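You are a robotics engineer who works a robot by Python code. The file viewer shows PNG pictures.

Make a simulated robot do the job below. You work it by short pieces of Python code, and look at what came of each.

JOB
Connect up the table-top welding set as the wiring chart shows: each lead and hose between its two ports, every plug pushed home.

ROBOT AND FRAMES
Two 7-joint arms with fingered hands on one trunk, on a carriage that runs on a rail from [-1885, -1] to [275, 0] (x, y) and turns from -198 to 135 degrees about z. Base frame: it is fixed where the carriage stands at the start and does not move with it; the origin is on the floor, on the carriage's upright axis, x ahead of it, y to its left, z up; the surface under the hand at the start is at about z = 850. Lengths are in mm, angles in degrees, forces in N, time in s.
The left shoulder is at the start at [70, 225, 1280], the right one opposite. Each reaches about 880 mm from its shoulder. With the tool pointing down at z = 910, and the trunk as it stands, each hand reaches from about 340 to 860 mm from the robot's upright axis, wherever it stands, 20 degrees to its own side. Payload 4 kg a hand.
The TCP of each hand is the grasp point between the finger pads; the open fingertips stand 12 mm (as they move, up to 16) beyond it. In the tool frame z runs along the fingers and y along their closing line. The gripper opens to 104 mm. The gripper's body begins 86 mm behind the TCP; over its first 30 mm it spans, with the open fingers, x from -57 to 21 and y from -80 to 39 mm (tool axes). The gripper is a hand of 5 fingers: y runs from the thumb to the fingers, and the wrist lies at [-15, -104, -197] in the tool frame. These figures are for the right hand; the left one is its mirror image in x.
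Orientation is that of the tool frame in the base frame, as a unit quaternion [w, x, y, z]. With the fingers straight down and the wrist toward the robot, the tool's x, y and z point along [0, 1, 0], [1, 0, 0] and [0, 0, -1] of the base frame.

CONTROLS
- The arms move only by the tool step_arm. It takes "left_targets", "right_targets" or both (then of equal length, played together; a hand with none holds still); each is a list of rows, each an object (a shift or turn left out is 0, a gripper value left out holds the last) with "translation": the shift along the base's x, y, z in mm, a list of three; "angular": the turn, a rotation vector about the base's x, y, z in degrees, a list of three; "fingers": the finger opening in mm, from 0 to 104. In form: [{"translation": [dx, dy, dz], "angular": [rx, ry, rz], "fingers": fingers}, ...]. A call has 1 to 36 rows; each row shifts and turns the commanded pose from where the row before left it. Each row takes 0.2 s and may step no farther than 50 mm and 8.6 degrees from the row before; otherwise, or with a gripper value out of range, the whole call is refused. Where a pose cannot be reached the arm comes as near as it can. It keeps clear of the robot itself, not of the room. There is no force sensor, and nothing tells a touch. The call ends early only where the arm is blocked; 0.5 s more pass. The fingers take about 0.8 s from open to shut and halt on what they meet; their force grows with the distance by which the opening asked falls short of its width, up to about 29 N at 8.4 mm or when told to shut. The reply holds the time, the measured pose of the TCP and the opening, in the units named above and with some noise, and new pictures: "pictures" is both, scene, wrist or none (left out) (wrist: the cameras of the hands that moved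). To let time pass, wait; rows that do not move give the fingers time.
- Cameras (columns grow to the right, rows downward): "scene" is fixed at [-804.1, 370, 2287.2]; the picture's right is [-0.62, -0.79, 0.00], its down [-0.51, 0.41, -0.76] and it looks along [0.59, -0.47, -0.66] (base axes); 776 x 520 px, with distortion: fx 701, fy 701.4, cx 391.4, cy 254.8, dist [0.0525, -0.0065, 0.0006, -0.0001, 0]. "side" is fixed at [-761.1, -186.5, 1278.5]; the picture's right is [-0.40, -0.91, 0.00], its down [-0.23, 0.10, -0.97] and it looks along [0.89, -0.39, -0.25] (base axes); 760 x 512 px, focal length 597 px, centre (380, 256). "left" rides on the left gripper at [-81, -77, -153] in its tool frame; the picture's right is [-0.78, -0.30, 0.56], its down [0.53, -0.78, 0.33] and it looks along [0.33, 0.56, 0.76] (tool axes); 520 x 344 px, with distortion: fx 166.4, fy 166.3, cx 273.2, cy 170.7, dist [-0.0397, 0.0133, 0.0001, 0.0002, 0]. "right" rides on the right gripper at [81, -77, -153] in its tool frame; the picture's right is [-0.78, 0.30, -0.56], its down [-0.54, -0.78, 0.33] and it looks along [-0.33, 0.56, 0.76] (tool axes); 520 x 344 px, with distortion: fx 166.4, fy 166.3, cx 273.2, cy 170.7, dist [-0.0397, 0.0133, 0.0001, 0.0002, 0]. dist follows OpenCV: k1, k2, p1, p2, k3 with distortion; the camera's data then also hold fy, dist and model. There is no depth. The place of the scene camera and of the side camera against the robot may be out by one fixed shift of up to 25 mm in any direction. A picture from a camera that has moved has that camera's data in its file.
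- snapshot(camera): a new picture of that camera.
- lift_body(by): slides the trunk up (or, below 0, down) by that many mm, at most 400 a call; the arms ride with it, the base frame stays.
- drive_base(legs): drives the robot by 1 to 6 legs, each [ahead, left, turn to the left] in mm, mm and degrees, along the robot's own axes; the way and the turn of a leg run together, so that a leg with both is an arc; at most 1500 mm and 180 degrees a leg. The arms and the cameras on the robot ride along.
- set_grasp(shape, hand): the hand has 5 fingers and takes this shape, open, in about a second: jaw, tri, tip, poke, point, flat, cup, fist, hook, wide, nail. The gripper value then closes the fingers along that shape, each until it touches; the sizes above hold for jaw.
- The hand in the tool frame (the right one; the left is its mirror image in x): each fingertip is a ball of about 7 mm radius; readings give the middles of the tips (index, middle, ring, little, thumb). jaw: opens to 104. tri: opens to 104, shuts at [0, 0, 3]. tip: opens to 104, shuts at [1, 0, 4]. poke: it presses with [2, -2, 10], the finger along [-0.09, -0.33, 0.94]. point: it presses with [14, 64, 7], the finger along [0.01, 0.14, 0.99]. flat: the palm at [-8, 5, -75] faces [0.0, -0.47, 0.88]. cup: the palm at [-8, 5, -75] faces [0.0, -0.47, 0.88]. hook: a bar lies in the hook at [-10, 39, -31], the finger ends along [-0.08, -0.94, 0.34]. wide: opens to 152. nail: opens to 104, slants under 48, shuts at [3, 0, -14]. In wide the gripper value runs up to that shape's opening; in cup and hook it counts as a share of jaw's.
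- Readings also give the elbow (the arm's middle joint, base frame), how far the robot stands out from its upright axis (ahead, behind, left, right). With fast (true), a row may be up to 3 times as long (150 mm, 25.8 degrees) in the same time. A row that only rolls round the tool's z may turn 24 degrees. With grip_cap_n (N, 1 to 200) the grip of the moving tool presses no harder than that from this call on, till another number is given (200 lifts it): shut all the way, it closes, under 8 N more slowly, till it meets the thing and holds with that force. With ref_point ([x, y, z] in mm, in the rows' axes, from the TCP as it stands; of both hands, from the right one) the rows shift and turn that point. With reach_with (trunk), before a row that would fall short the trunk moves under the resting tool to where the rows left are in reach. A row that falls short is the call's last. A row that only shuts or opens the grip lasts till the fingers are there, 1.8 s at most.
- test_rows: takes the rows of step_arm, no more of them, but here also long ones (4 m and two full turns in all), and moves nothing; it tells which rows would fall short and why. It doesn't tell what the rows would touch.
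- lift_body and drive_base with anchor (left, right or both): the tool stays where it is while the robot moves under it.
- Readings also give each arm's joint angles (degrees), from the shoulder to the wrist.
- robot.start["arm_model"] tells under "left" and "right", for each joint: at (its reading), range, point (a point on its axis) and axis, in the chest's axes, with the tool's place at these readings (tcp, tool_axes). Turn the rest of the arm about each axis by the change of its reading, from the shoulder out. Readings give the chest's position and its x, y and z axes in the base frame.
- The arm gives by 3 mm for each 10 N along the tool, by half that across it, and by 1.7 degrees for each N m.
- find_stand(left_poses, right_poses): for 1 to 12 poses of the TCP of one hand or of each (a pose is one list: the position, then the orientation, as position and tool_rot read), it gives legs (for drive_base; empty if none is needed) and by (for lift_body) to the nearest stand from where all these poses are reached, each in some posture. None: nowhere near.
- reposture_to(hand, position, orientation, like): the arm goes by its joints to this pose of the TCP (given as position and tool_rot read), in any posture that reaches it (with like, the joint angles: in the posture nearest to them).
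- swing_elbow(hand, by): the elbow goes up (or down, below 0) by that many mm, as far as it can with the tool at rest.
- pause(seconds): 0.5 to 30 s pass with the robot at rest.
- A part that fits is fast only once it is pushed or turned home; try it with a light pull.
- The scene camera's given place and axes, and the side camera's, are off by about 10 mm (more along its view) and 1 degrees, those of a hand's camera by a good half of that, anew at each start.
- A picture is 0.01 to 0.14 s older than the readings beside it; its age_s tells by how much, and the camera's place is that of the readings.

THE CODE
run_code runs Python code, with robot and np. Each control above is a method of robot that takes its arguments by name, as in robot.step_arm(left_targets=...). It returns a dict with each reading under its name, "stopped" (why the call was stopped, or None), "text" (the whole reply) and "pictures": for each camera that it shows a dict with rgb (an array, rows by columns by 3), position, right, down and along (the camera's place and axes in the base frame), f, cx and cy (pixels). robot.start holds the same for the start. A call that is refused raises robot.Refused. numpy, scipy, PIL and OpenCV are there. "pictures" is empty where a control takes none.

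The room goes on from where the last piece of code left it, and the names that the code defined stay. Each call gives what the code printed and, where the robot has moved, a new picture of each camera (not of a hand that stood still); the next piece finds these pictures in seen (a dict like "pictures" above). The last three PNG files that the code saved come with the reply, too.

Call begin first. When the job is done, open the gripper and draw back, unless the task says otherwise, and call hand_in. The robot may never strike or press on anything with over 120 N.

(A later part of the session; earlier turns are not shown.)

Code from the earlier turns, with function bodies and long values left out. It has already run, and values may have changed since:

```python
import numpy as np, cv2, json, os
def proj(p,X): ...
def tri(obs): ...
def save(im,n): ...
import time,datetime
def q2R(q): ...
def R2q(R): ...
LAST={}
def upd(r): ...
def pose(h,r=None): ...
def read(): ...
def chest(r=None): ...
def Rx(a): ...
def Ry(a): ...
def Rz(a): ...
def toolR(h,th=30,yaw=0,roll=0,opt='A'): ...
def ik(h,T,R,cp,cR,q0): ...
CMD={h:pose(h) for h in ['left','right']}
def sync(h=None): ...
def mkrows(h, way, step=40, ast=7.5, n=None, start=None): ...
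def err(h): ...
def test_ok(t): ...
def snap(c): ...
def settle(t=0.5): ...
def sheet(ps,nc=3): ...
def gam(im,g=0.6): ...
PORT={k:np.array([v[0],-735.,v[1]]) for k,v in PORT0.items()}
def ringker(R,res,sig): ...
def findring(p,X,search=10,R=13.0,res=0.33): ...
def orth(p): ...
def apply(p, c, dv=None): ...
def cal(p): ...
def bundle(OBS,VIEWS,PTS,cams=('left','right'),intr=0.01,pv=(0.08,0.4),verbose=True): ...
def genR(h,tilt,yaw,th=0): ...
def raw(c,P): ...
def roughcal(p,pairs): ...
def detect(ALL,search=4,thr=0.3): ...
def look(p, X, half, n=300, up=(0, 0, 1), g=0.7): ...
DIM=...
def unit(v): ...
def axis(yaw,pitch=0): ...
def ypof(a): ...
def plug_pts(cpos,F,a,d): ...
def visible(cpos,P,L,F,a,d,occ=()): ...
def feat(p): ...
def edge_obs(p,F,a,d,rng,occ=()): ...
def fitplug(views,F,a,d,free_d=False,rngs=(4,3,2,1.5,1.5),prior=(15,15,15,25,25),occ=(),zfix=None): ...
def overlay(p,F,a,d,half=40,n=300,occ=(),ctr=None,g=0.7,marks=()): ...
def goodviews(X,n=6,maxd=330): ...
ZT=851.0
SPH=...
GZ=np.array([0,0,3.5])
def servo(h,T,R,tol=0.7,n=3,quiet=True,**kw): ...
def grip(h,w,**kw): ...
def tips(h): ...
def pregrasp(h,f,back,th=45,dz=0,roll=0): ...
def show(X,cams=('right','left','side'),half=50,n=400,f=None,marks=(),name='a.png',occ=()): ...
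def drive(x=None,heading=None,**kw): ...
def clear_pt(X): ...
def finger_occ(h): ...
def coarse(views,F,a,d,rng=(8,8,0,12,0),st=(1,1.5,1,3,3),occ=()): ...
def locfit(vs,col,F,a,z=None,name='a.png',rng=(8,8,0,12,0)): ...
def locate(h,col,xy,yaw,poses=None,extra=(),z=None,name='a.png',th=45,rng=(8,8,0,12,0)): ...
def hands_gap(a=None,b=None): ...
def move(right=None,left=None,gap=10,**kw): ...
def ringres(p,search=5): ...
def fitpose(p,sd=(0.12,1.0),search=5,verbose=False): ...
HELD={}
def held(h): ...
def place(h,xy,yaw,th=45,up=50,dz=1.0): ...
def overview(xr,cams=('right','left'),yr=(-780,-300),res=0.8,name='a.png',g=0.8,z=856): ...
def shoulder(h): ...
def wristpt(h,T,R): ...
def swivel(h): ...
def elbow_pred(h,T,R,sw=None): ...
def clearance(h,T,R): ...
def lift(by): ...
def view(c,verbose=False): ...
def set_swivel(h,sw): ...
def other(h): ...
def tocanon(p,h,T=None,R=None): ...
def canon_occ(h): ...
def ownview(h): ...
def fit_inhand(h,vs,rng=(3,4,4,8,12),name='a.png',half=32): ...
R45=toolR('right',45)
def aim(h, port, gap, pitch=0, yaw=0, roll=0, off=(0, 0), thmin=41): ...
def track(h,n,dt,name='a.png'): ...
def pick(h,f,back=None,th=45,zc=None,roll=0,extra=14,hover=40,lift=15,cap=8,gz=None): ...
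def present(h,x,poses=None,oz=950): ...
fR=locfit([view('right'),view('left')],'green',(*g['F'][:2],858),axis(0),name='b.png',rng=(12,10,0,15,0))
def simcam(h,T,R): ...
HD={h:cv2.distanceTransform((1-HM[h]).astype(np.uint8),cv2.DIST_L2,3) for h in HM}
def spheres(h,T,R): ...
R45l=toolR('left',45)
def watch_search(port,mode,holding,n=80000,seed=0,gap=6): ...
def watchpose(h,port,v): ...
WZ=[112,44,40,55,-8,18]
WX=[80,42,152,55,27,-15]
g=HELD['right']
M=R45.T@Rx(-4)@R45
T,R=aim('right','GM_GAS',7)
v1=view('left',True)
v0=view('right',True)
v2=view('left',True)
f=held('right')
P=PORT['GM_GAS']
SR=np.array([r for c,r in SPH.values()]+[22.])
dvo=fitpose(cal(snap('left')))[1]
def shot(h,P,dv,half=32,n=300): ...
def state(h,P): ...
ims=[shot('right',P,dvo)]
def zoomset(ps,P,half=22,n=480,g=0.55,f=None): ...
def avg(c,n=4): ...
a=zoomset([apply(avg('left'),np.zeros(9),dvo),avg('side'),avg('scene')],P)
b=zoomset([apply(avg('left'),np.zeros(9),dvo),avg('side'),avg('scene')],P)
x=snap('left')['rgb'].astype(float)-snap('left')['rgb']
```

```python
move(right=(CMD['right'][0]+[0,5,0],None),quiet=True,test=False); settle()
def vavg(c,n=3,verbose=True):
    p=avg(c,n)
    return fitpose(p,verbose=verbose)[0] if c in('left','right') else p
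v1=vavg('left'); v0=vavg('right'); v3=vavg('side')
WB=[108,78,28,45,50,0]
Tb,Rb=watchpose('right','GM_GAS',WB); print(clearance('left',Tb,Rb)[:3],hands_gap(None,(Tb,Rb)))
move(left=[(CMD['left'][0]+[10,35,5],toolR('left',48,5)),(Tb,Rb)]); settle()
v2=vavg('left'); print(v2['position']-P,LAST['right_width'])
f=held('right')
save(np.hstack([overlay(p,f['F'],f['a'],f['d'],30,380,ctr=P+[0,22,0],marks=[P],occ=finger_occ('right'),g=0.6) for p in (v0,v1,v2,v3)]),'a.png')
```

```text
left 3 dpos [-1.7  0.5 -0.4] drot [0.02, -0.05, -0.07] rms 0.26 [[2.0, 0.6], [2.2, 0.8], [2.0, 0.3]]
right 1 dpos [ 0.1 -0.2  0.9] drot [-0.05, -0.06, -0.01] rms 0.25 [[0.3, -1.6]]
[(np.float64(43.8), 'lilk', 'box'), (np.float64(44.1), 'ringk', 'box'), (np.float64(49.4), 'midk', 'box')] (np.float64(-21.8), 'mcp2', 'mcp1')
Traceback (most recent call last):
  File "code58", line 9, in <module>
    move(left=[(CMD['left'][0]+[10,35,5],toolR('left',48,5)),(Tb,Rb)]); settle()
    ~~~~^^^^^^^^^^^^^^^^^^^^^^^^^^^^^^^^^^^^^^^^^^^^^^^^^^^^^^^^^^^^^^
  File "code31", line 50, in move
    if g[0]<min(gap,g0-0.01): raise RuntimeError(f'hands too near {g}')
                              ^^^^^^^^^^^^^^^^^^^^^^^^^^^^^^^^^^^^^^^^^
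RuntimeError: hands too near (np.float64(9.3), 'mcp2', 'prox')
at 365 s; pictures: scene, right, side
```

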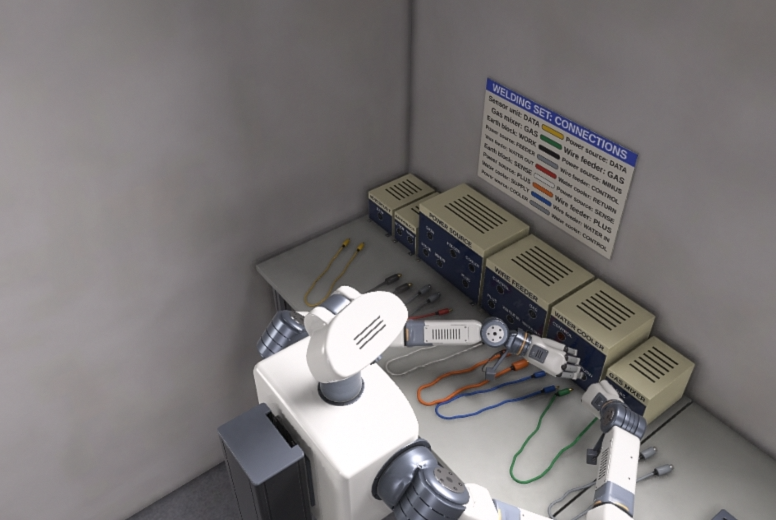

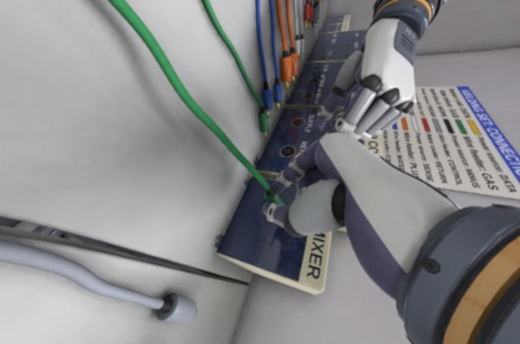

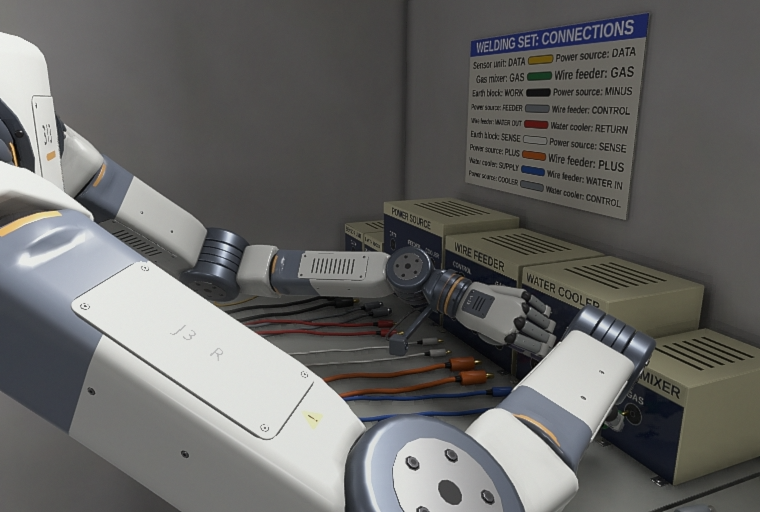

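```python
def info(q,F,a,d,occ,mask=None,pinw=0.4):
    P_,N,L=plug_pts(q['position'],F,a,d); ok=visible(q['position'],P_,L,F,a,d,occ); uv=proj(q,P_)
    if not np.isfinite(uv).all() or uv.min()<12 or uv[:,0].max()>508 or uv[:,1].max()>332: return None
    if mask is not None: ok&=mask[uv[:,1].astype(int),uv[:,0].astype(int)]>6
    n=proj(q,P_+0.2*N)-uv; n/=np.linalg.norm(n,axis=1)[:,None]; tip=F+a*d[3]; J=[]
    for k in range(3): J.append(((proj(q,P_+np.eye(3)[k])-uv)*n).sum(1))
    for M in(Rz(1),Rx(1)): J.append(((proj(q,tip+(P_-tip)@M.T)-uv)*n).sum(1))
    J=np.array(J).T*(ok*np.where((L==3)|(L==4),pinw,1))[:,None]/0.8
    return J.T@J
def watch_search2(port,holding,n=2500,seed=0,gap=10,base=None,hroll=0,lohi=None):
    rs=np.random.RandomState(seed); P=np.array([0,-750.4,port]); X=P+[0,gap,0]; d=DIM['green']; F=X+[0,15,0]; a=axis(0)
    Rh=toolR('right',43,0,hroll); Th=F+[0,18,0]-Rh@GZ; SH=spheres('right',Th,Rh)
    occ=[(Th+Rh@(np.array([0,sg*13,3.5])+np.array([0,sg*0.53,-0.85])*t),r) for sg in(1,-1) for t,r in((0,8.3),(6,9),(12,9.5),(22,11.5),(34,12))]+[(c,r) for c,r in zip(SH[:-1],SR[:-1])]
    own=simcam('right',Th,Rh); I0=info(own,F,a,d,occ[:10])+np.diag([1/5**2,1/2**2,1/5**2,1/6**2,1/8**2])
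    if base is not None:
        I0=I0+info(simcam('left',P+base[:3],toolR('left',*base[3:])),F,a,d,occ,HD['left'])
    def ev(v,full=False):
        T=P+v[:3]; R=toolR('left',*v[3:]); S=spheres('left',T,R)
        if holding and (T+R@R45l.T@np.array([0,-38,0]))[1]<-738: return None
        if (S[:,2]-SR).min()<ZT+28: return None
        if np.hypot(np.maximum(S[:,1]+750.4,0),np.maximum(S[:,2]-1070,0)).__sub__(SR).min()<14: return None
        if (np.linalg.norm(S[:,None]-SH[None],axis=2)-SR[:,None]-SR[None]).min()<18: return None
        q=simcam('left',T,R); I=info(q,F,a,d,occ,HD['left'])
        if I is None: return None
        C=np.sqrt(np.diag(np.linalg.inv(I+I0)))
        return C if full else np.hypot(C[0],C[2])
    lo=np.array([40,20,-20,10,-50,-25.]);hi=np.array([260,200,150,60,60,25.])
    if holding: lo[3:]=[25,-35,-15]; hi[3:]=[60,40,15]
    best=(9,None)
    for i in range(n):
        v=lo+(hi-lo)*rs.rand(6) if best[1] is None or i<n//2 else np.clip(best[1]+(hi-lo)*0.04*rs.randn(6),lo,hi)
        e=ev(v)
        if e and e<best[0]: best=(e,v)
    v=best[1]; q=simcam('left',P+v[:3],toolR('left',*v[3:])); print(hroll,holding,np.round(ev(v,True),2).tolist(),v,'cam',q['position']-P,proj(q,X),'own only',np.round(np.sqrt(np.diag(np.linalg.inv(I0))),2).tolist()); return v
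t0=time.time()
for hr in(0,-20,20):
    v=watch_search2(896,True,hroll=hr)
    watch_search2(896,True,hroll=hr,base=v)
print(time.time()-t0)
```

```text
0 True [0.7, 0.76, 0.57, 1.05, 0.9] [136.2  95.9  83.   52.8  40.   -0.5] cam [ 93.  264.7 112. ] [294.7  92.3] own only [2.56, 1.81, 1.69, 3.63, 2.58]
0 True [0.38, 0.47, 0.48, 0.59, 0.76] [ 64.6  55.  139.9  60.   40.   15. ] cam [ 19.9 225.5 128.5] [382.9 131.2] own only [0.7, 0.76, 0.57, 1.05, 0.9]
-20 True [0.53, 0.56, 0.51, 0.79, 0.79] [ 73.4  39.1 113.3  60.   40.   15. ] cam [ 28.6 209.6 101.9] [367.8 123.4] own only [2.88, 1.81, 0.87, 4.1, 1.4]
-20 True [0.48, 0.37, 0.38, 0.72, 0.59] [186.7  46.1   7.4  60.   36.7  -2.6] cam [151.7 218.8  19.3] [228.6  50.2] own only [0.53, 0.56, 0.51, 0.79, 0.79]
20 True [0.62, 0.74, 0.57, 0.93, 0.91] [178.4 112.2  11.6  45.2  40.  -10.9] cam [130.5 270.4  73.9] [223.9  76. ] own only [1.95, 1.81, 2.48, 2.76, 3.72]
20 True [0.49, 0.64, 0.52, 0.74, 0.83] [139.1 168.9  71.4  39.6  40.  -14.9] cam [ 88.4 317.6 152.3] [245.2 109.3] own only [0.62, 0.74, 0.57, 0.93, 0.91]
37.614824533462524
at 365 s; pictures: none, as the robot has not moved
```

```python
WA=[140,98,84,53,40,0]; WB=[70,58,143,60,40,15]; WC=[187,50,12,58,36,0]
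def hand_occ(h):
    T,R=pose(h); o=[]; f=np.array(LAST[h+'_fingertips'])
    for i,dirn in((0,np.array([0,0.55,-0.83])),(4,np.array([0,-0.5,-0.87]))):
        for t,r in((0,8.3),(5,8.8),(10,9.3),(16,10),(24,11.5),(34,12)): o.append((T+R@(f[i]*[0.5,1,1]+dirn*t),r))
    S=spheres(h,T,R)
    return o+[(c,r) for c,r,n in zip(S[:-1],SR[:-1],SPH) if n not in('cam','stalk','wrist','cuff','palm','back')]
VS=[]
for W in(WC,WA,WB):
    move(left=watchpose('right','GM_GAS',W),quiet=True); settle(); VS.append(vavg('left'))
v0=vavg('right'); v0['nomask']=True; v3=vavg('side'); print(LAST['right_width'])
occ=hand_occ('right'); f=held('right')
F,a=coarse([v0]+VS,f['F'],f['a'],f['d'],(3,3,5,8,16),st=(1,1.5,1,4,4),occ=occ)
f=fitplug([v0]+VS,F,a,f['d'],rngs=(1.5,1.2,1.2),prior=(2,2,2,5,5),occ=occ); print('tip-port',f['F']+15*f['a']-P,f['yp'],f['n'],f['rms'],f['sd'])
save(sheet([overlay(p,f['F'],f['a'],f['d'],30,480,ctr=P+[0,24,0],marks=[P],occ=occ,g=0.6) for p in [v0]+VS+[v1,v3]],3),'a.png')
```

```text
left 4 dpos [-0.5 -0.8 -0.2] drot [0.0, -0.02, -0.05] rms 0.19 [[1.7, -0.1], [1.3, 0.0], [1.4, 0.2], [0.5, 0.1]]
left 7 dpos [-1.1  0.1 -0.8] drot [0.03, 0.04, -0.07] rms 0.24 [[1.9, 1.1], [1.9, 1.0], [1.7, 1.1], [1.6, 1.1], [1.6, 1.0], [1.5, 1.0], [1.5, 1.2]]
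left 5 dpos [-2.   0.4 -0.2] drot [0.04, -0.0, -0.07] rms 0.24 [[2.1, 0.5], [2.1, 0.3], [2.0, 0.6], [2.2, 0.7], [2.2, 0.4]]
right 2 dpos [ 0.1 -0.2  0.9] drot [-0.05, -0.06, -0.01] rms 0.21 [[0.3, -1.6], [0.2, -1.3]]
13.2
tip-port [  9.1  11.2 -10.5] [ 11.1 -12. ] 82 0.47925073558429665 [0.5 1.  0.3 1.2 0.7]
at 371 s; pictures: scene, left, side, a.png
```

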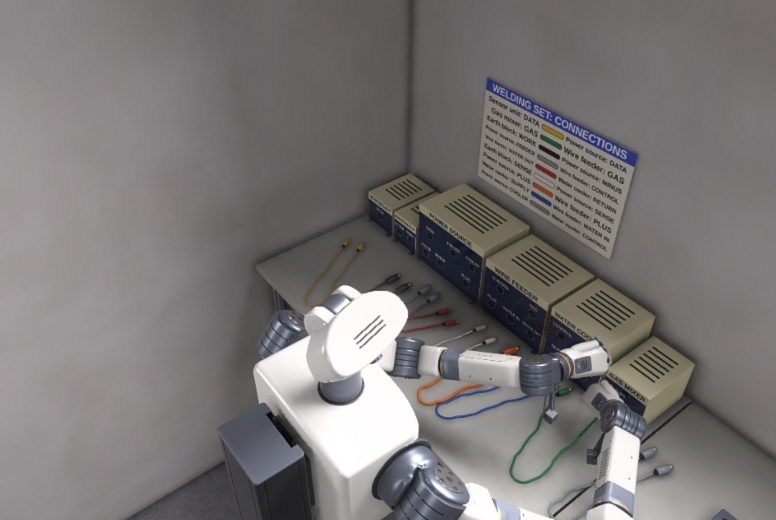

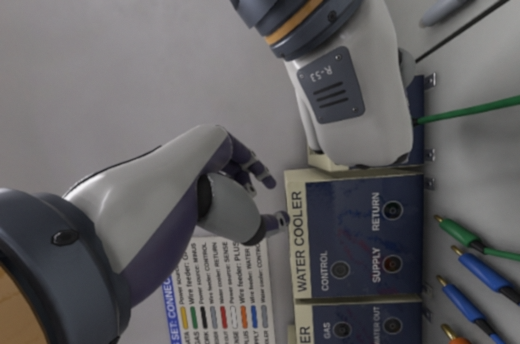

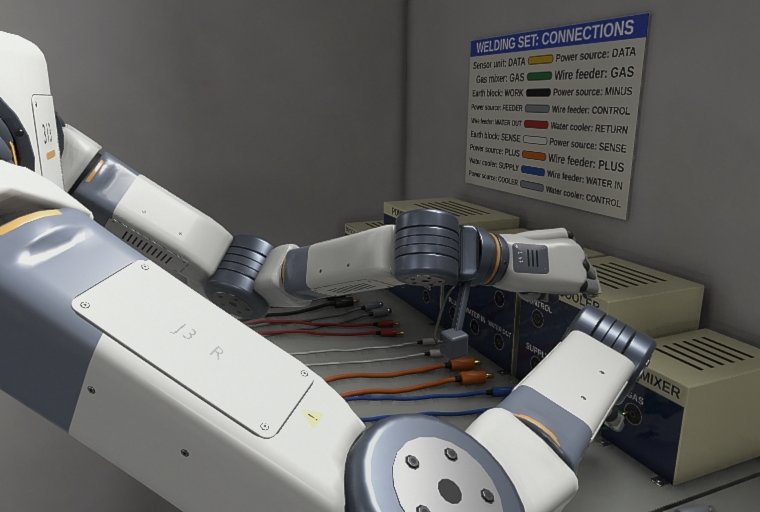

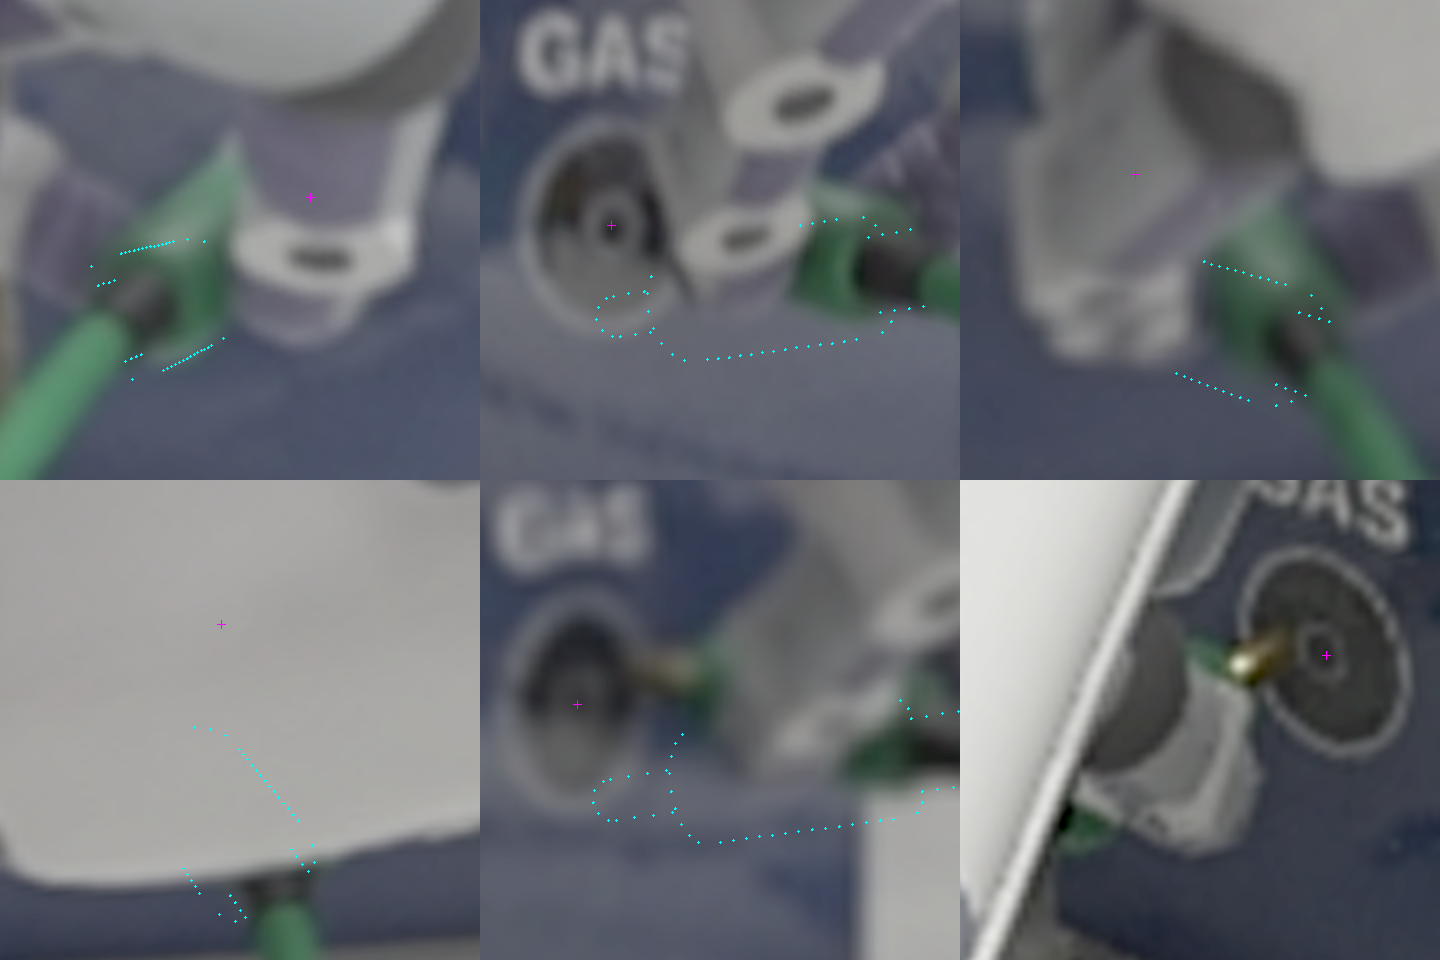

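```python
def local(p,port,search=4):
    q=dict(p); q['cam0']=p['cam']; q['cam']='x'; g=findring(q,PORT[port],search=search); q['cam']=p['cam']
    if g is None or g['score']<0.25: print('no ring',p['cam'],g and g['score']); return p
    d=g['uv']-proj(p,PORT[port]); q['cx']=p['cx']+d[0]; q['cy']=p['cy']+d[1]; print(p['cam'],'ring shift',np.round(d,2).tolist(),round(g['score'],2)); return q
def lookctr(port): return PORT[port]+[0,12,0]
def grid_view(p,port,half=20,n=500,g=0.55,f=None,occ=()):
    im,to,frm=look(p,lookctr(port),half,n,g=g); P=PORT[port]
    for yy in (0,5,10,15,20,25):
        i,j=to(P+[0,yy,0]); cv2.circle(im,(int(round(i)),int(round(j))),2,(255,0,255),-1)
    if f is not None:
        P_,N,L=plug_pts(p['position'],f['F'],f['a'],f['d']); ok=visible(p['position'],P_,L,f['F'],f['a'],f['d'],occ)
        for (i,j),o in zip(to(P_),ok):
            if o: cv2.circle(im,(int(round(i*4)),int(round(j*4))),5,(0,255,255),-1,shift=2)
    return im,frm
WZ=[125,42,36,55,-10,14]
move(left=[watchpose('right','GM_GAS',[150,70,90,55,20,10]),watchpose('right','GM_GAS',WZ)],quiet=True); settle()
v1=local(vavg('left'),'GM_GAS'); v3=local(vavg('side'),'GM_GAS'); v0=vavg('right'); v0['nomask']=True
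occ=hand_occ('right')
a=axis(0,11); F=P+[0,8,4.5]-15*a
f=fitplug([v0,v1,v3],F,a,DIM['green'],rngs=(1.5,1.2,1.2),prior=(2,2,2,4,4),occ=occ); print('tip-port',f['F']+15*f['a']-P,f['yp'],f['n'],f['rms'],f['sd']); state('right',P)
save(np.hstack([grid_view(p,'GM_GAS',half=26,f=f,occ=occ)[0] for p in(v1,v3)]+[overlay(v0,f['F'],f['a'],f['d'],26,500,occ=occ)]),'a.png')
```

```text
left 3 dpos [-1.6 -0.8 -0.3] drot [0.0, -0.05, -0.04] rms 0.38 [[1.6, 0.0], [1.0, 0.3], [1.6, 0.4]]
left ring shift [-0.1, -0.23] 0.33
side ring shift [-0.12, -0.37] 0.42
right 1 dpos [ 0.1 -0.2  1. ] drot [-0.05, -0.06, -0.01] rms 0.26 [[0.3, -1.7]]
tip-port [-2.   9.2  6.7] [-3.2 12.9] 51 0.4918535817863604 [0.3 0.4 0.2 0.9 0.8]
tip-port [0.4 7.4 0.3] err [ 0.9  0.7 -1.8] [-0.2  0.2  0.2] w 13.2 [-0.1, 14.6, 2.9] [-0.2, -10.8, 2.8]
at 374 s; pictures: scene, left, side, a.png
```

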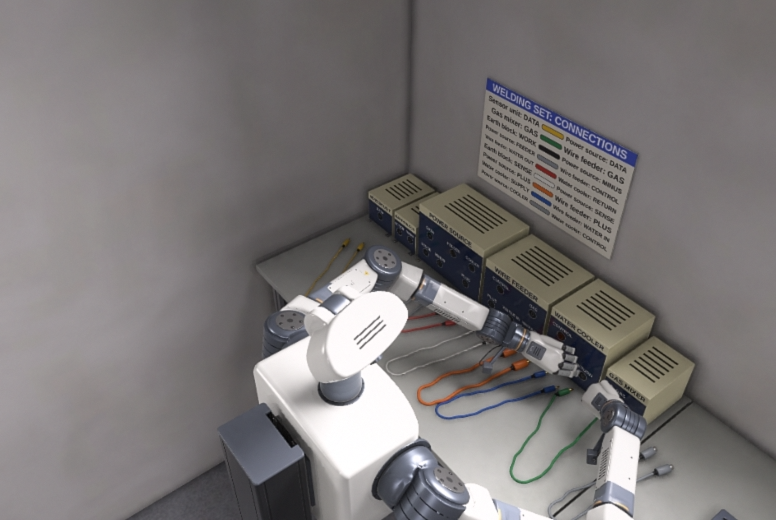

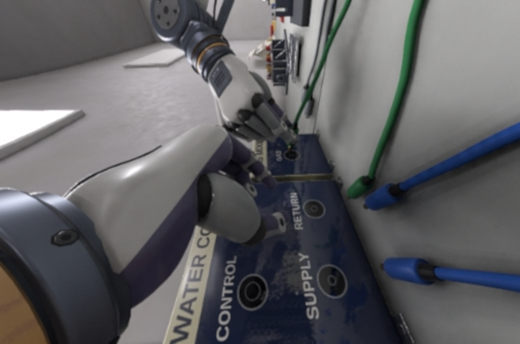

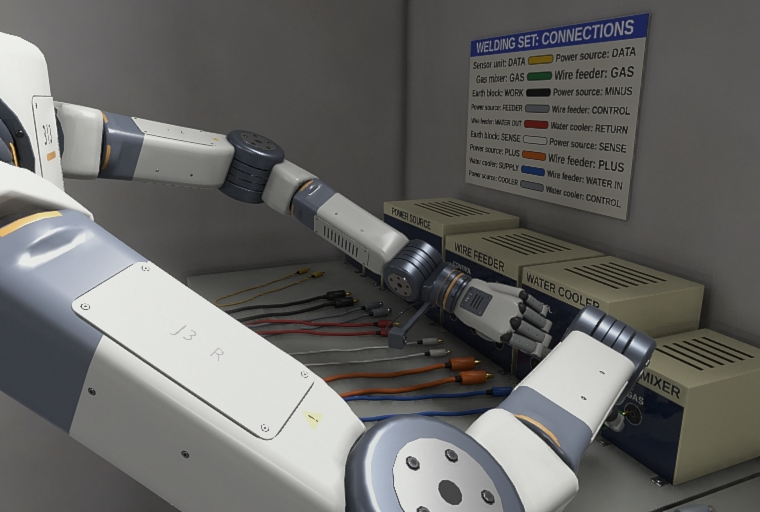

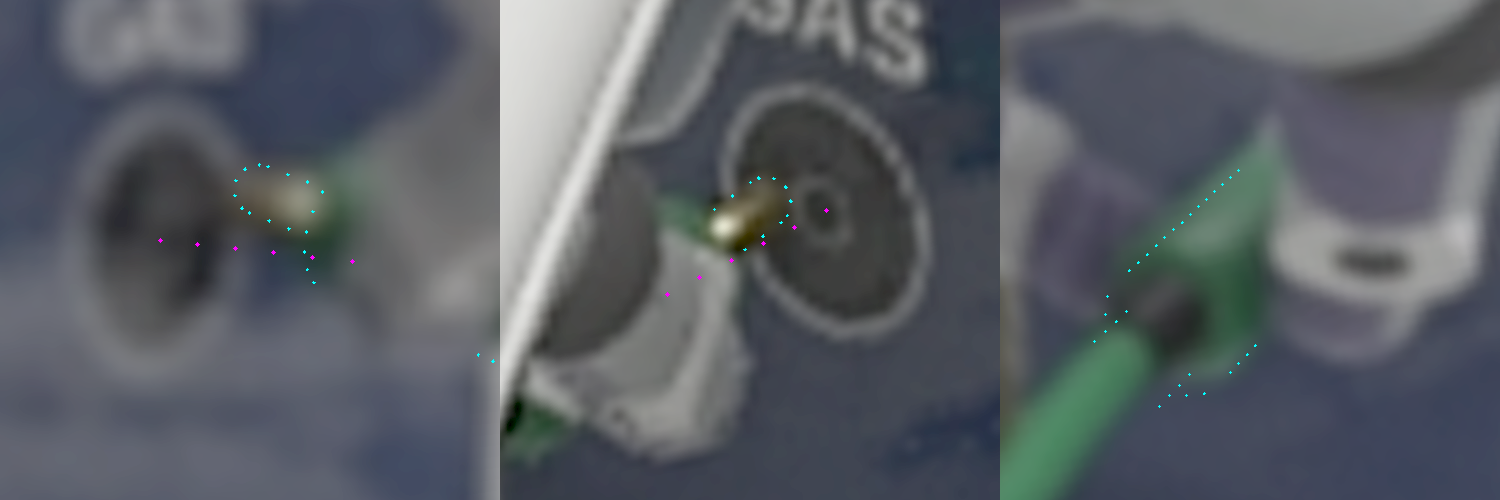

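```python
def setheld(h,tip,yaw,pitch):
    T,R=pose(h); a=axis(yaw,pitch); g=HELD[h]; g['a']=R.T@a; g['F']=R.T@(np.array(tip)-a*g['d'][3]-T)
def nudge(h,d=(0,0,0),yaw=0,pitch=0,about=None,**kw):
    T,R=CMD[h]; g=HELD.get(h); c=T+R@(g['F']+g['a']*g['d'][3]) if about is None else T+R@about
    M=Rz(yaw)@Rx(-pitch)
    move(**{h:(c+M@(T-c)+d,M@R)},quiet=True,test=False,**kw); settle()
def theta(h): z=pose(h)[1][:,2]; return np.degrees(np.arctan2(-z[1],-z[2]))
setheld('right',P+[-2,9.2,6.2],-4.5,12); print(theta('right'))
nudge('right',(2,-4,-6.2),yaw=4,pitch=-6); state('right',P); print(theta('right'))
def look3(h,port,cams=None,half=24,n=480,f=None,name='a.png'):
    ps=[local(vavg(c,verbose=False),port) for c in (cams or (other(h),'side'))]; v0=vavg(h,verbose=False); v0['nomask']=True
    f=f or held(h); occ=hand_occ(h)
    save(np.hstack([grid_view(p,port,half,n,f=f,occ=occ)[0] for p in ps]+[overlay(v0,f['F'],f['a'],f['d'],half+2,n,occ=occ)]),name); return ps+[v0]
ps=look3('right','GM_GAS')
```

```text
44.385661049306044
tip-port [-0.2  5.5 -1. ] err [ 0.7  1.  -2.7] [-0.1 -0.   0.2] w 10.8 [-0.1, 13.8, 5.0] [0.7, -10.6, 2.1]
38.179732713632276
left ring shift [-0.03, -0.01] 0.35
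no ring side 0.14645659923553467
at 375 s; pictures: scene, right, side, a.png
```

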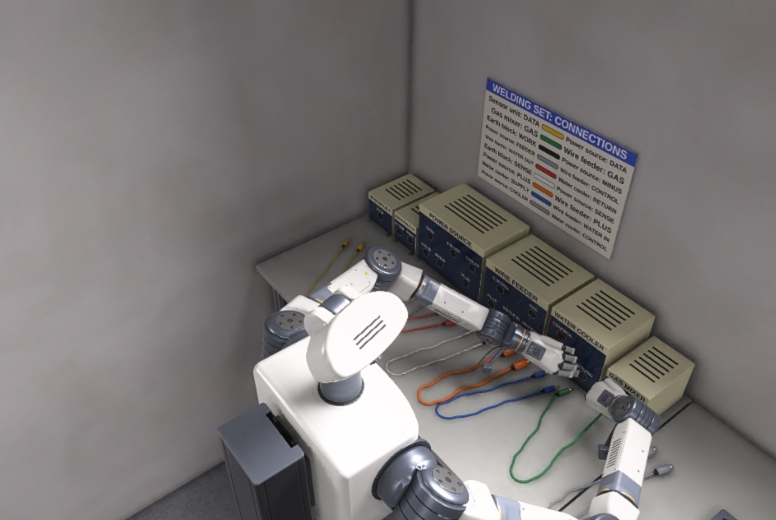

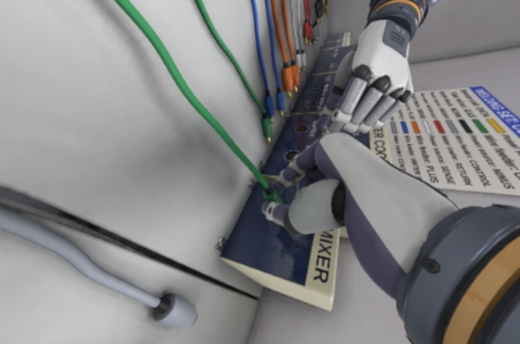

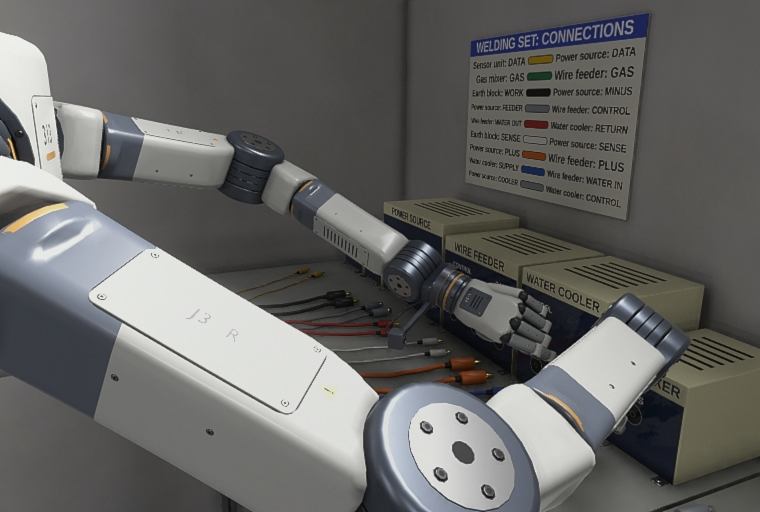

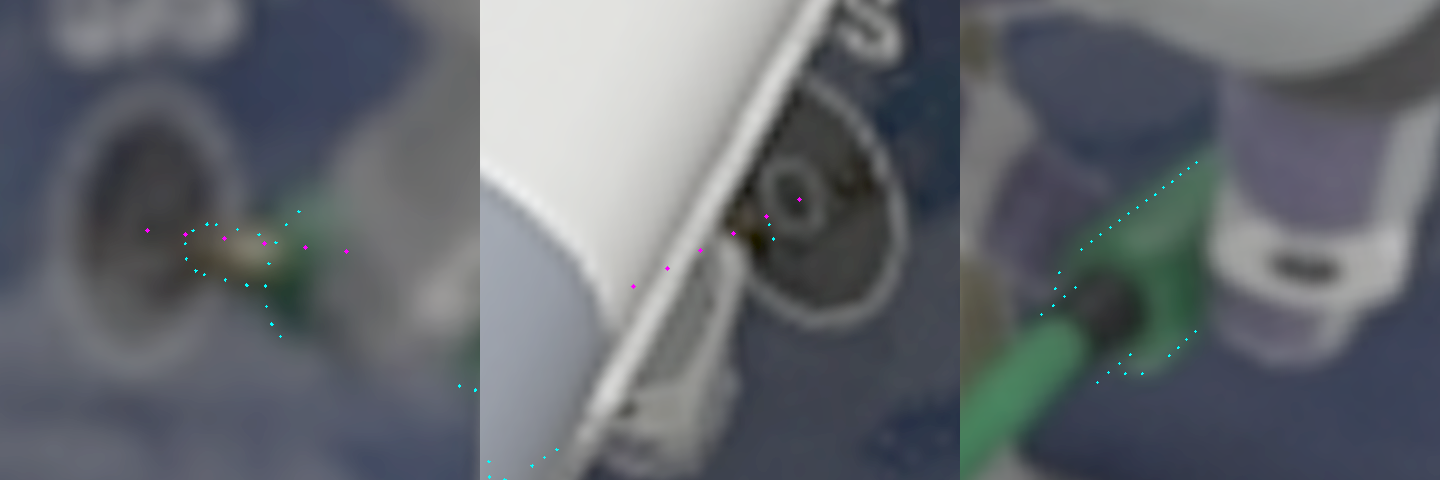

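```python
setheld('right',P+[-1.0,5.5,-1.1],-0.5,6)
nudge('right',(1.0,-2,1.1)); state('right',P)
dvo=fitpose(cal(snap('left')))[1]
def shot(h,port,half=24,n=300):
    p=apply(cal(snap(other(h))),np.zeros(9),dvo); f=held(h); occ=hand_occ(h)
    return np.vstack([grid_view(p,port,half,n,f=f,occ=occ)[0],grid_view(cal(snap('side')),port,half,n)[0]])
ims=[shot('right','GM_GAS')]
for st in (3,2.5,2.5,2.5):
    nudge('right',(0,-st,0)); state('right',P); ims.append(shot('right','GM_GAS'))
    if err('right')[0][1]>3.2: break
save(np.hstack(ims),'a.png')
```

```text
tip-port [-0.4  2.8  2.4] err [ 0.3  0.3 -0.3] [-0.1 -0.   0.2] w 13.1 [1.3, 14.2, 2.9] [0.2, -11.1, 2.9]
tip-port [-0.1 -0.4  0.3] err [ 0.5  0.1 -2.3] [ 0.  -0.1  0.3] w 13.1 [1.3, 14.2, 2.9] [0.2, -11.1, 2.9]
tip-port [-1.2 -0.7  0.9] err [-0.5  2.3 -1.7] [0.1 0.  0.3] w 12.1 [1.6, 14.1, 3.2] [1.0, -10.0, 2.5]
tip-port [ 0.7 -1.7  2.8] err [1.3 3.8 0.3] [ 0.2 -0.   0.4] w 11.1 [-0.1, 14.0, 4.0] [1.0, -10.0, 2.5]
at 380 s; pictures: scene, right, side, a.png
```

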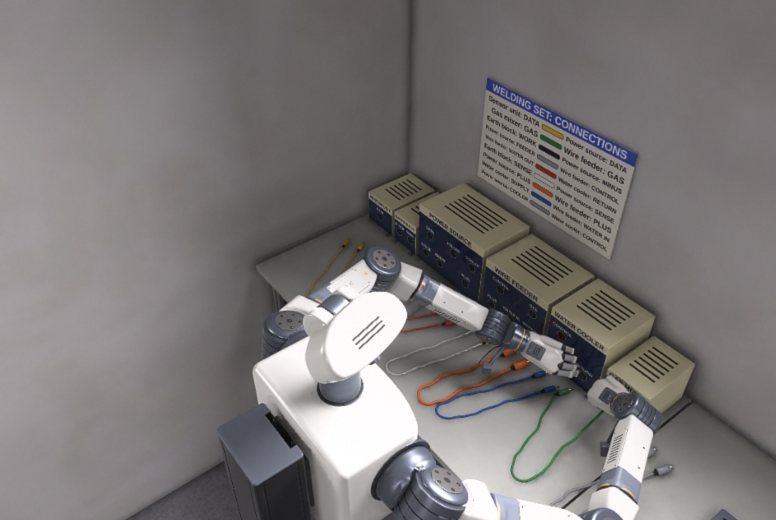

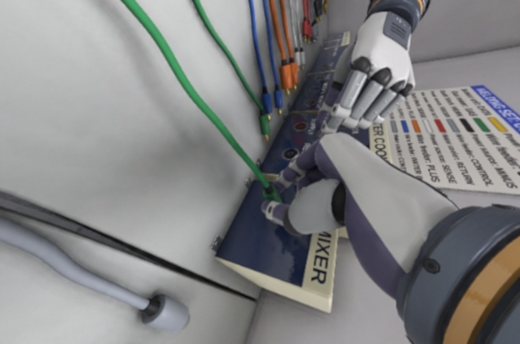

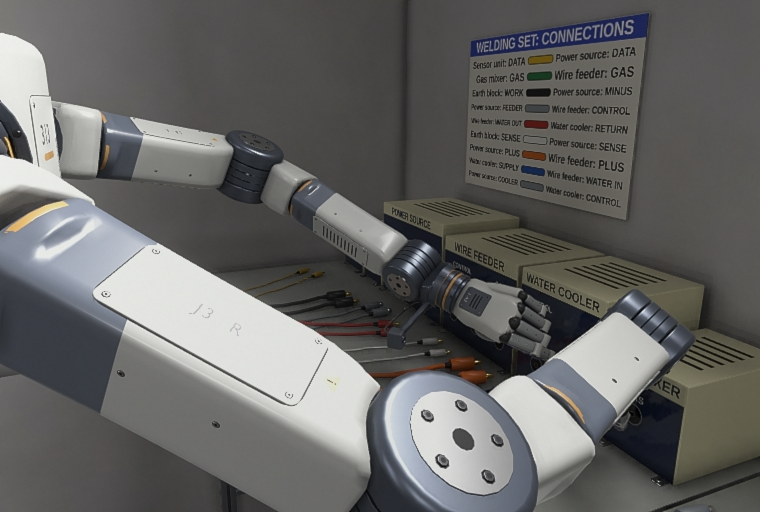

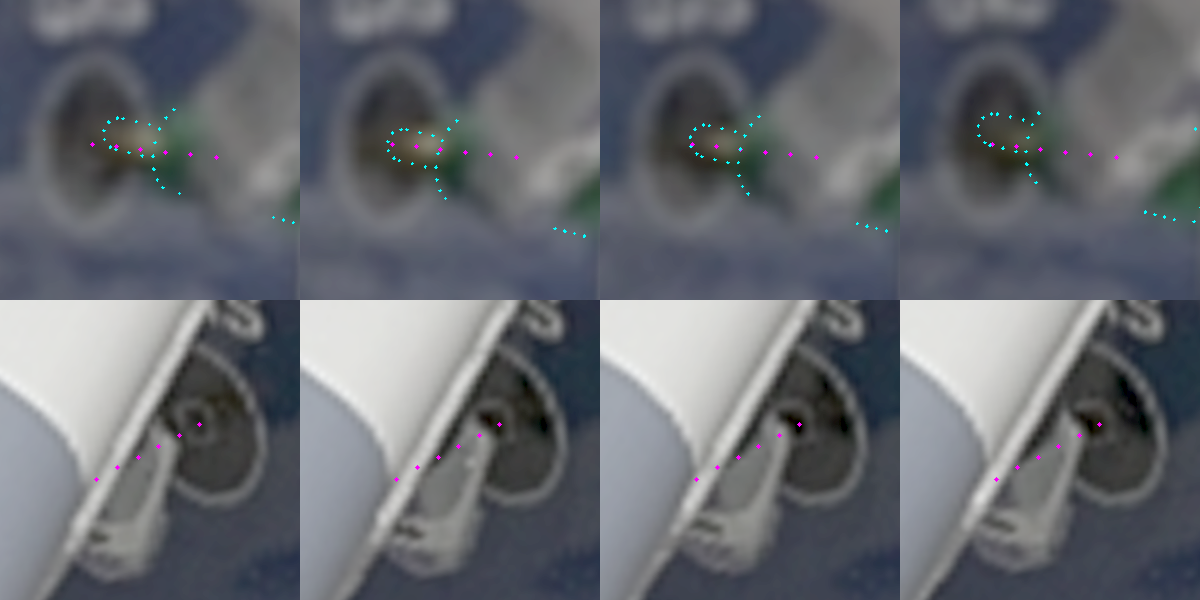

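```python
grip('right',0,grip_cap_n=24); settle(); state('right',P)
def shot(h,port,half=24,n=300):
    p=apply(cal(snap(other(h))),np.zeros(9),dvo); f=held(h); occ=hand_occ(h)
    return np.vstack([grid_view(p,port,half+6,n)[0],grid_view(cal(snap('side')),port,half,n)[0],look(ownview(h),(0,-8,-2),26,n)[0]])
ims=[shot('right','GM_GAS')]
for st in (2,2,2):
    nudge('right',(0,-st,0)); state('right',P); ims.append(shot('right','GM_GAS'))
    if err('right')[0][1]>7 or LAST['right_width']<5: break
save(np.hstack(ims),'a.png')
```

```text
tip-port [ 0.4 -1.8  2.8] err [1.  3.7 0.3] [ 0.2 -0.   0.4] w 10.9 [0.1, 12.5, 2.9] [1.0, -10.0, 2.5]
tip-port [ 0.9 -2.2  2.6] err [1.4 5.3 0.1] [0.3 0.1 0.5] w 10.7 [0.1, 12.5, 2.9] [1.0, -10.0, 2.5]
tip-port [ 1.7 -2.4  2. ] err [ 2.1  7.1 -0.5] [ 0.3 -0.   0.6] w 10.7 [0.1, 12.5, 2.9] [0.1, -9.6, 2.4]
at 383 s; pictures: scene, side, a.png
```

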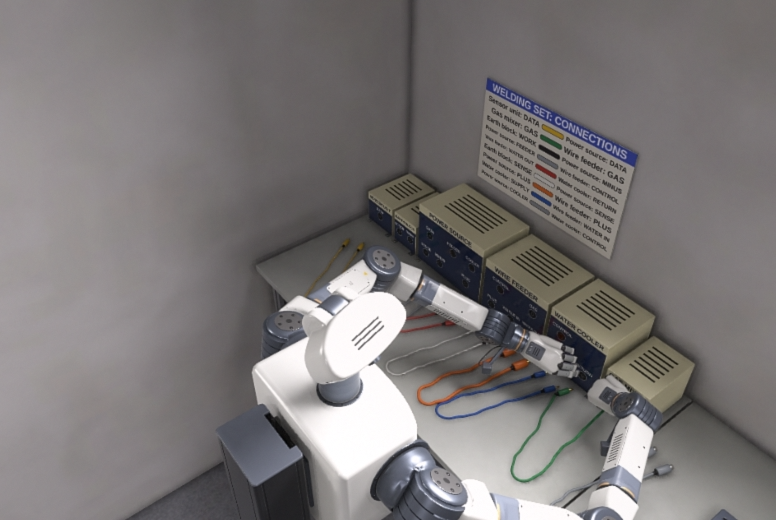

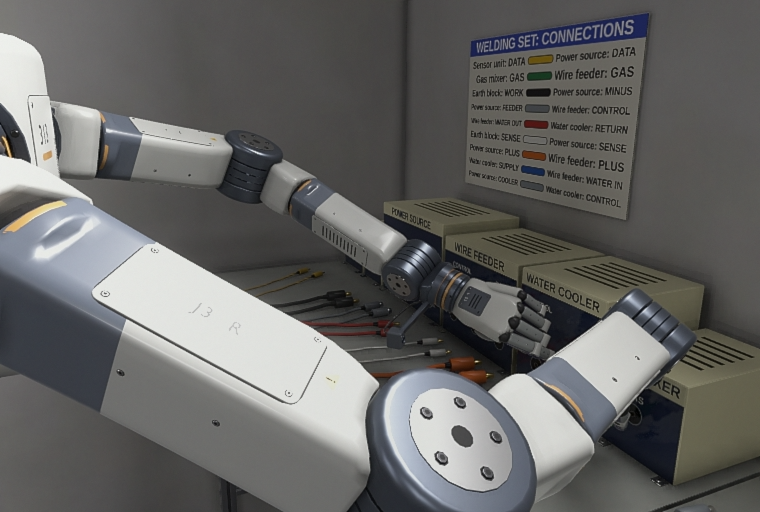

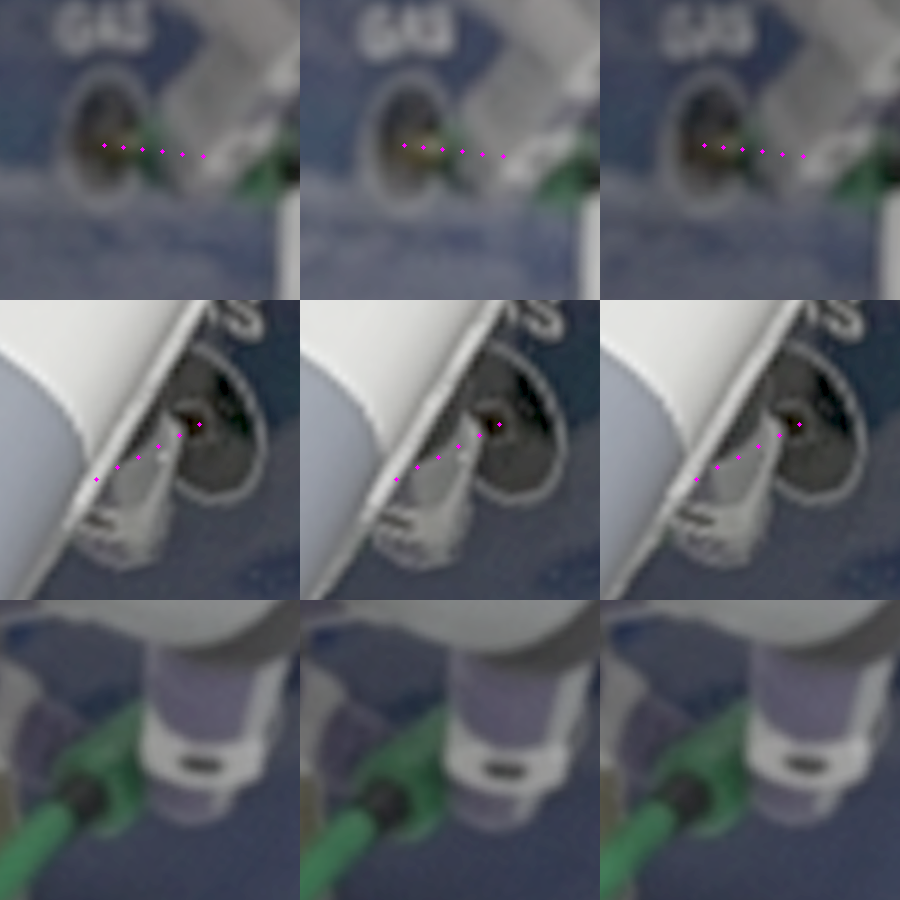

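```python
print(LAST['right_fingertips'],LAST['right_joint angles'],hands_gap(),clearance('right',*pose('right'))[:3])
nudge('right',(0,5,0)); grip('right',0,grip_cap_n=16); settle(); state('right',P)
def stir(h,r0,r1,turns,dy=0,n=None,ax=(1,1)):
    n=n or min(34,int(turns*8)); pts=[np.zeros(3)]
    for i in range(1,n+1):
        a=2*np.pi*turns*i/n; r=r0+(r1-r0)*i/n; pts.append(np.array([ax[0]*r*np.cos(a),dy*i/n,ax[1]*r*np.sin(a)]))
    pts.append(np.array([0,dy,0.]))
    rows=[{'translation':(b-a).tolist()} for a,b in zip(pts[:-1],pts[1:])]
    r=upd(robot.step_arm(**{h+'_targets':rows})); CMD[h]=(CMD[h][0]+[0,dy,0],CMD[h][1])
    if r['stopped']: print('STOPPED',r['stopped']); sync(h)
    settle()
ims=[shot('right','GM_GAS')]
for r0,r1 in((1,2),(2,3)):
    stir('right',r0,r1,2); state('right',P); ims.append(shot('right','GM_GAS'))
    nudge('right',(0,-2.5,0)); state('right',P); ims.append(shot('right','GM_GAS'))
    if err('right')[0][1]<2.5: break
    nudge('right',(0,2.5,0))
save(np.hstack(ims),'a.png')
```

```text
[[0.1, 12.5, 2.9], [-8.0, -2.4, -58.6], [-25.7, -4.1, -66.3], [-37.2, -4.8, -70.1], [0.1, -9.6, 2.4]] [55.5, 29.8, -55.9, 65.0, 88.6, -47.6, -94.3] (np.float64(39.7), 'prox', 'idxk') [(np.float64(17.3), 'lilk', 'box'), (np.float64(24.4), 'ringk', 'box'), (np.float64(37.2), 'midk', 'box')]
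tip-port [-0.4 -6.2 -0.1] err [ 0.2 -1.7 -2.7] [0.1 0.1 0.4] w 9.6 [10.3, 1.8, -0.4] [-7.5, 1.1, -2.5]
tip-port [-0.2 -2.9  0.4] err [ 0.5  1.6 -2.2] [0.  0.1 0.3] w 0.1 [3.9, -2.2, 0.7] [-5.7, 2.5, -1.2]
tip-port [ 0.3 -6.1  1.9] err [ 1.   0.9 -0.8] [ 0.  -0.1  0.2] w 0.1 [3.9, -2.2, 0.7] [-5.7, 2.5, -1.2]
at 391 s; pictures: scene, right, side, a.png
```

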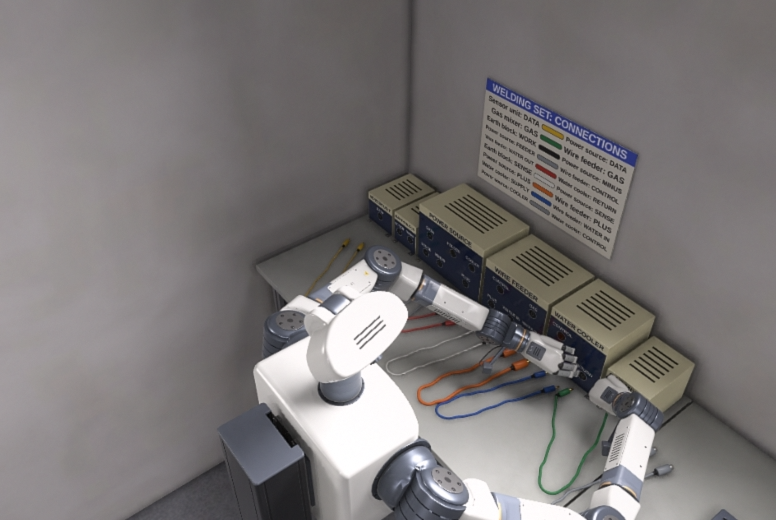

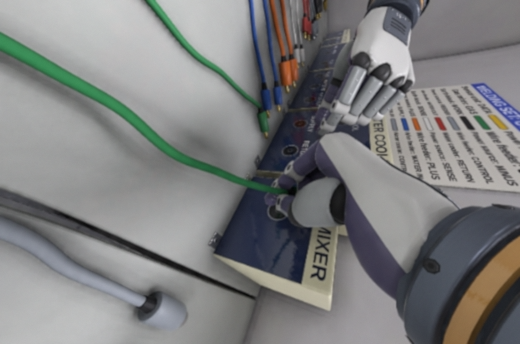

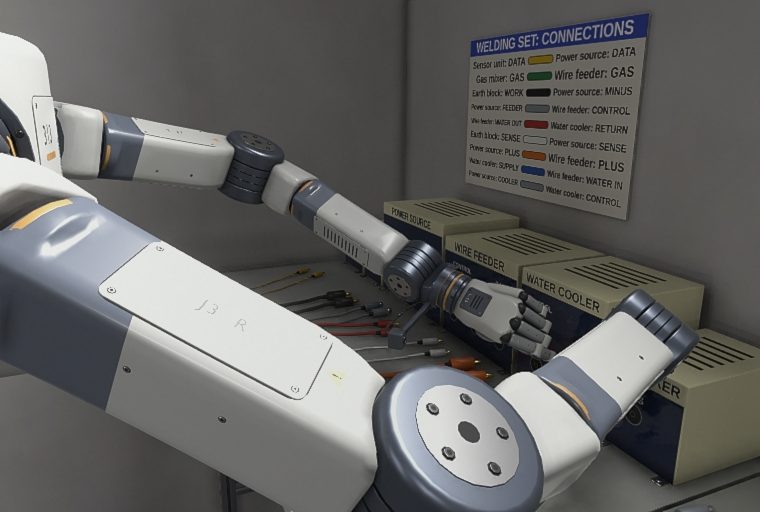

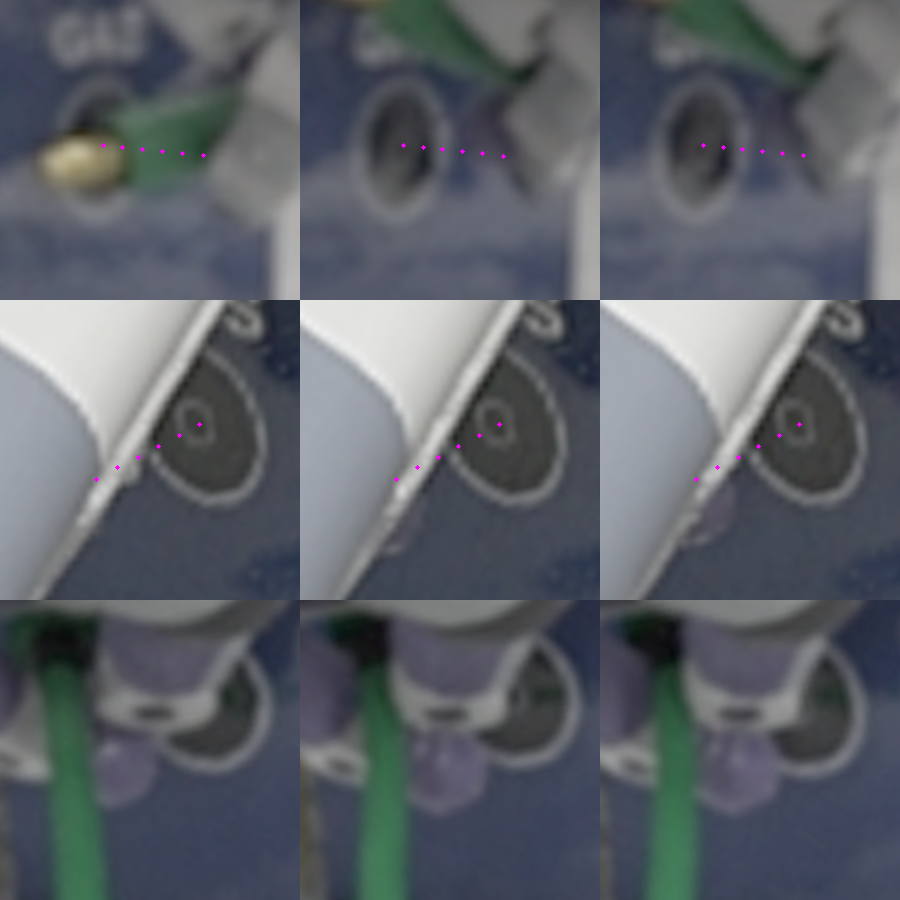

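```python
HELD.pop('right')
move(right=[(CMD['right'][0]+[0,35,0],None),((-270,-665,880),toolR('right',42,0))],left=((-110,-680,970),toolR('left',42,0)),step=15,quiet=True); settle()
grip('right',36); settle(1.0)
save(np.hstack([look(cal(snap(c)),pose('right')[0],60,400)[0] for c in('right','left')]),'a.png')
```

```text
at 396 s; pictures: scene, right, left, side, a.png
```

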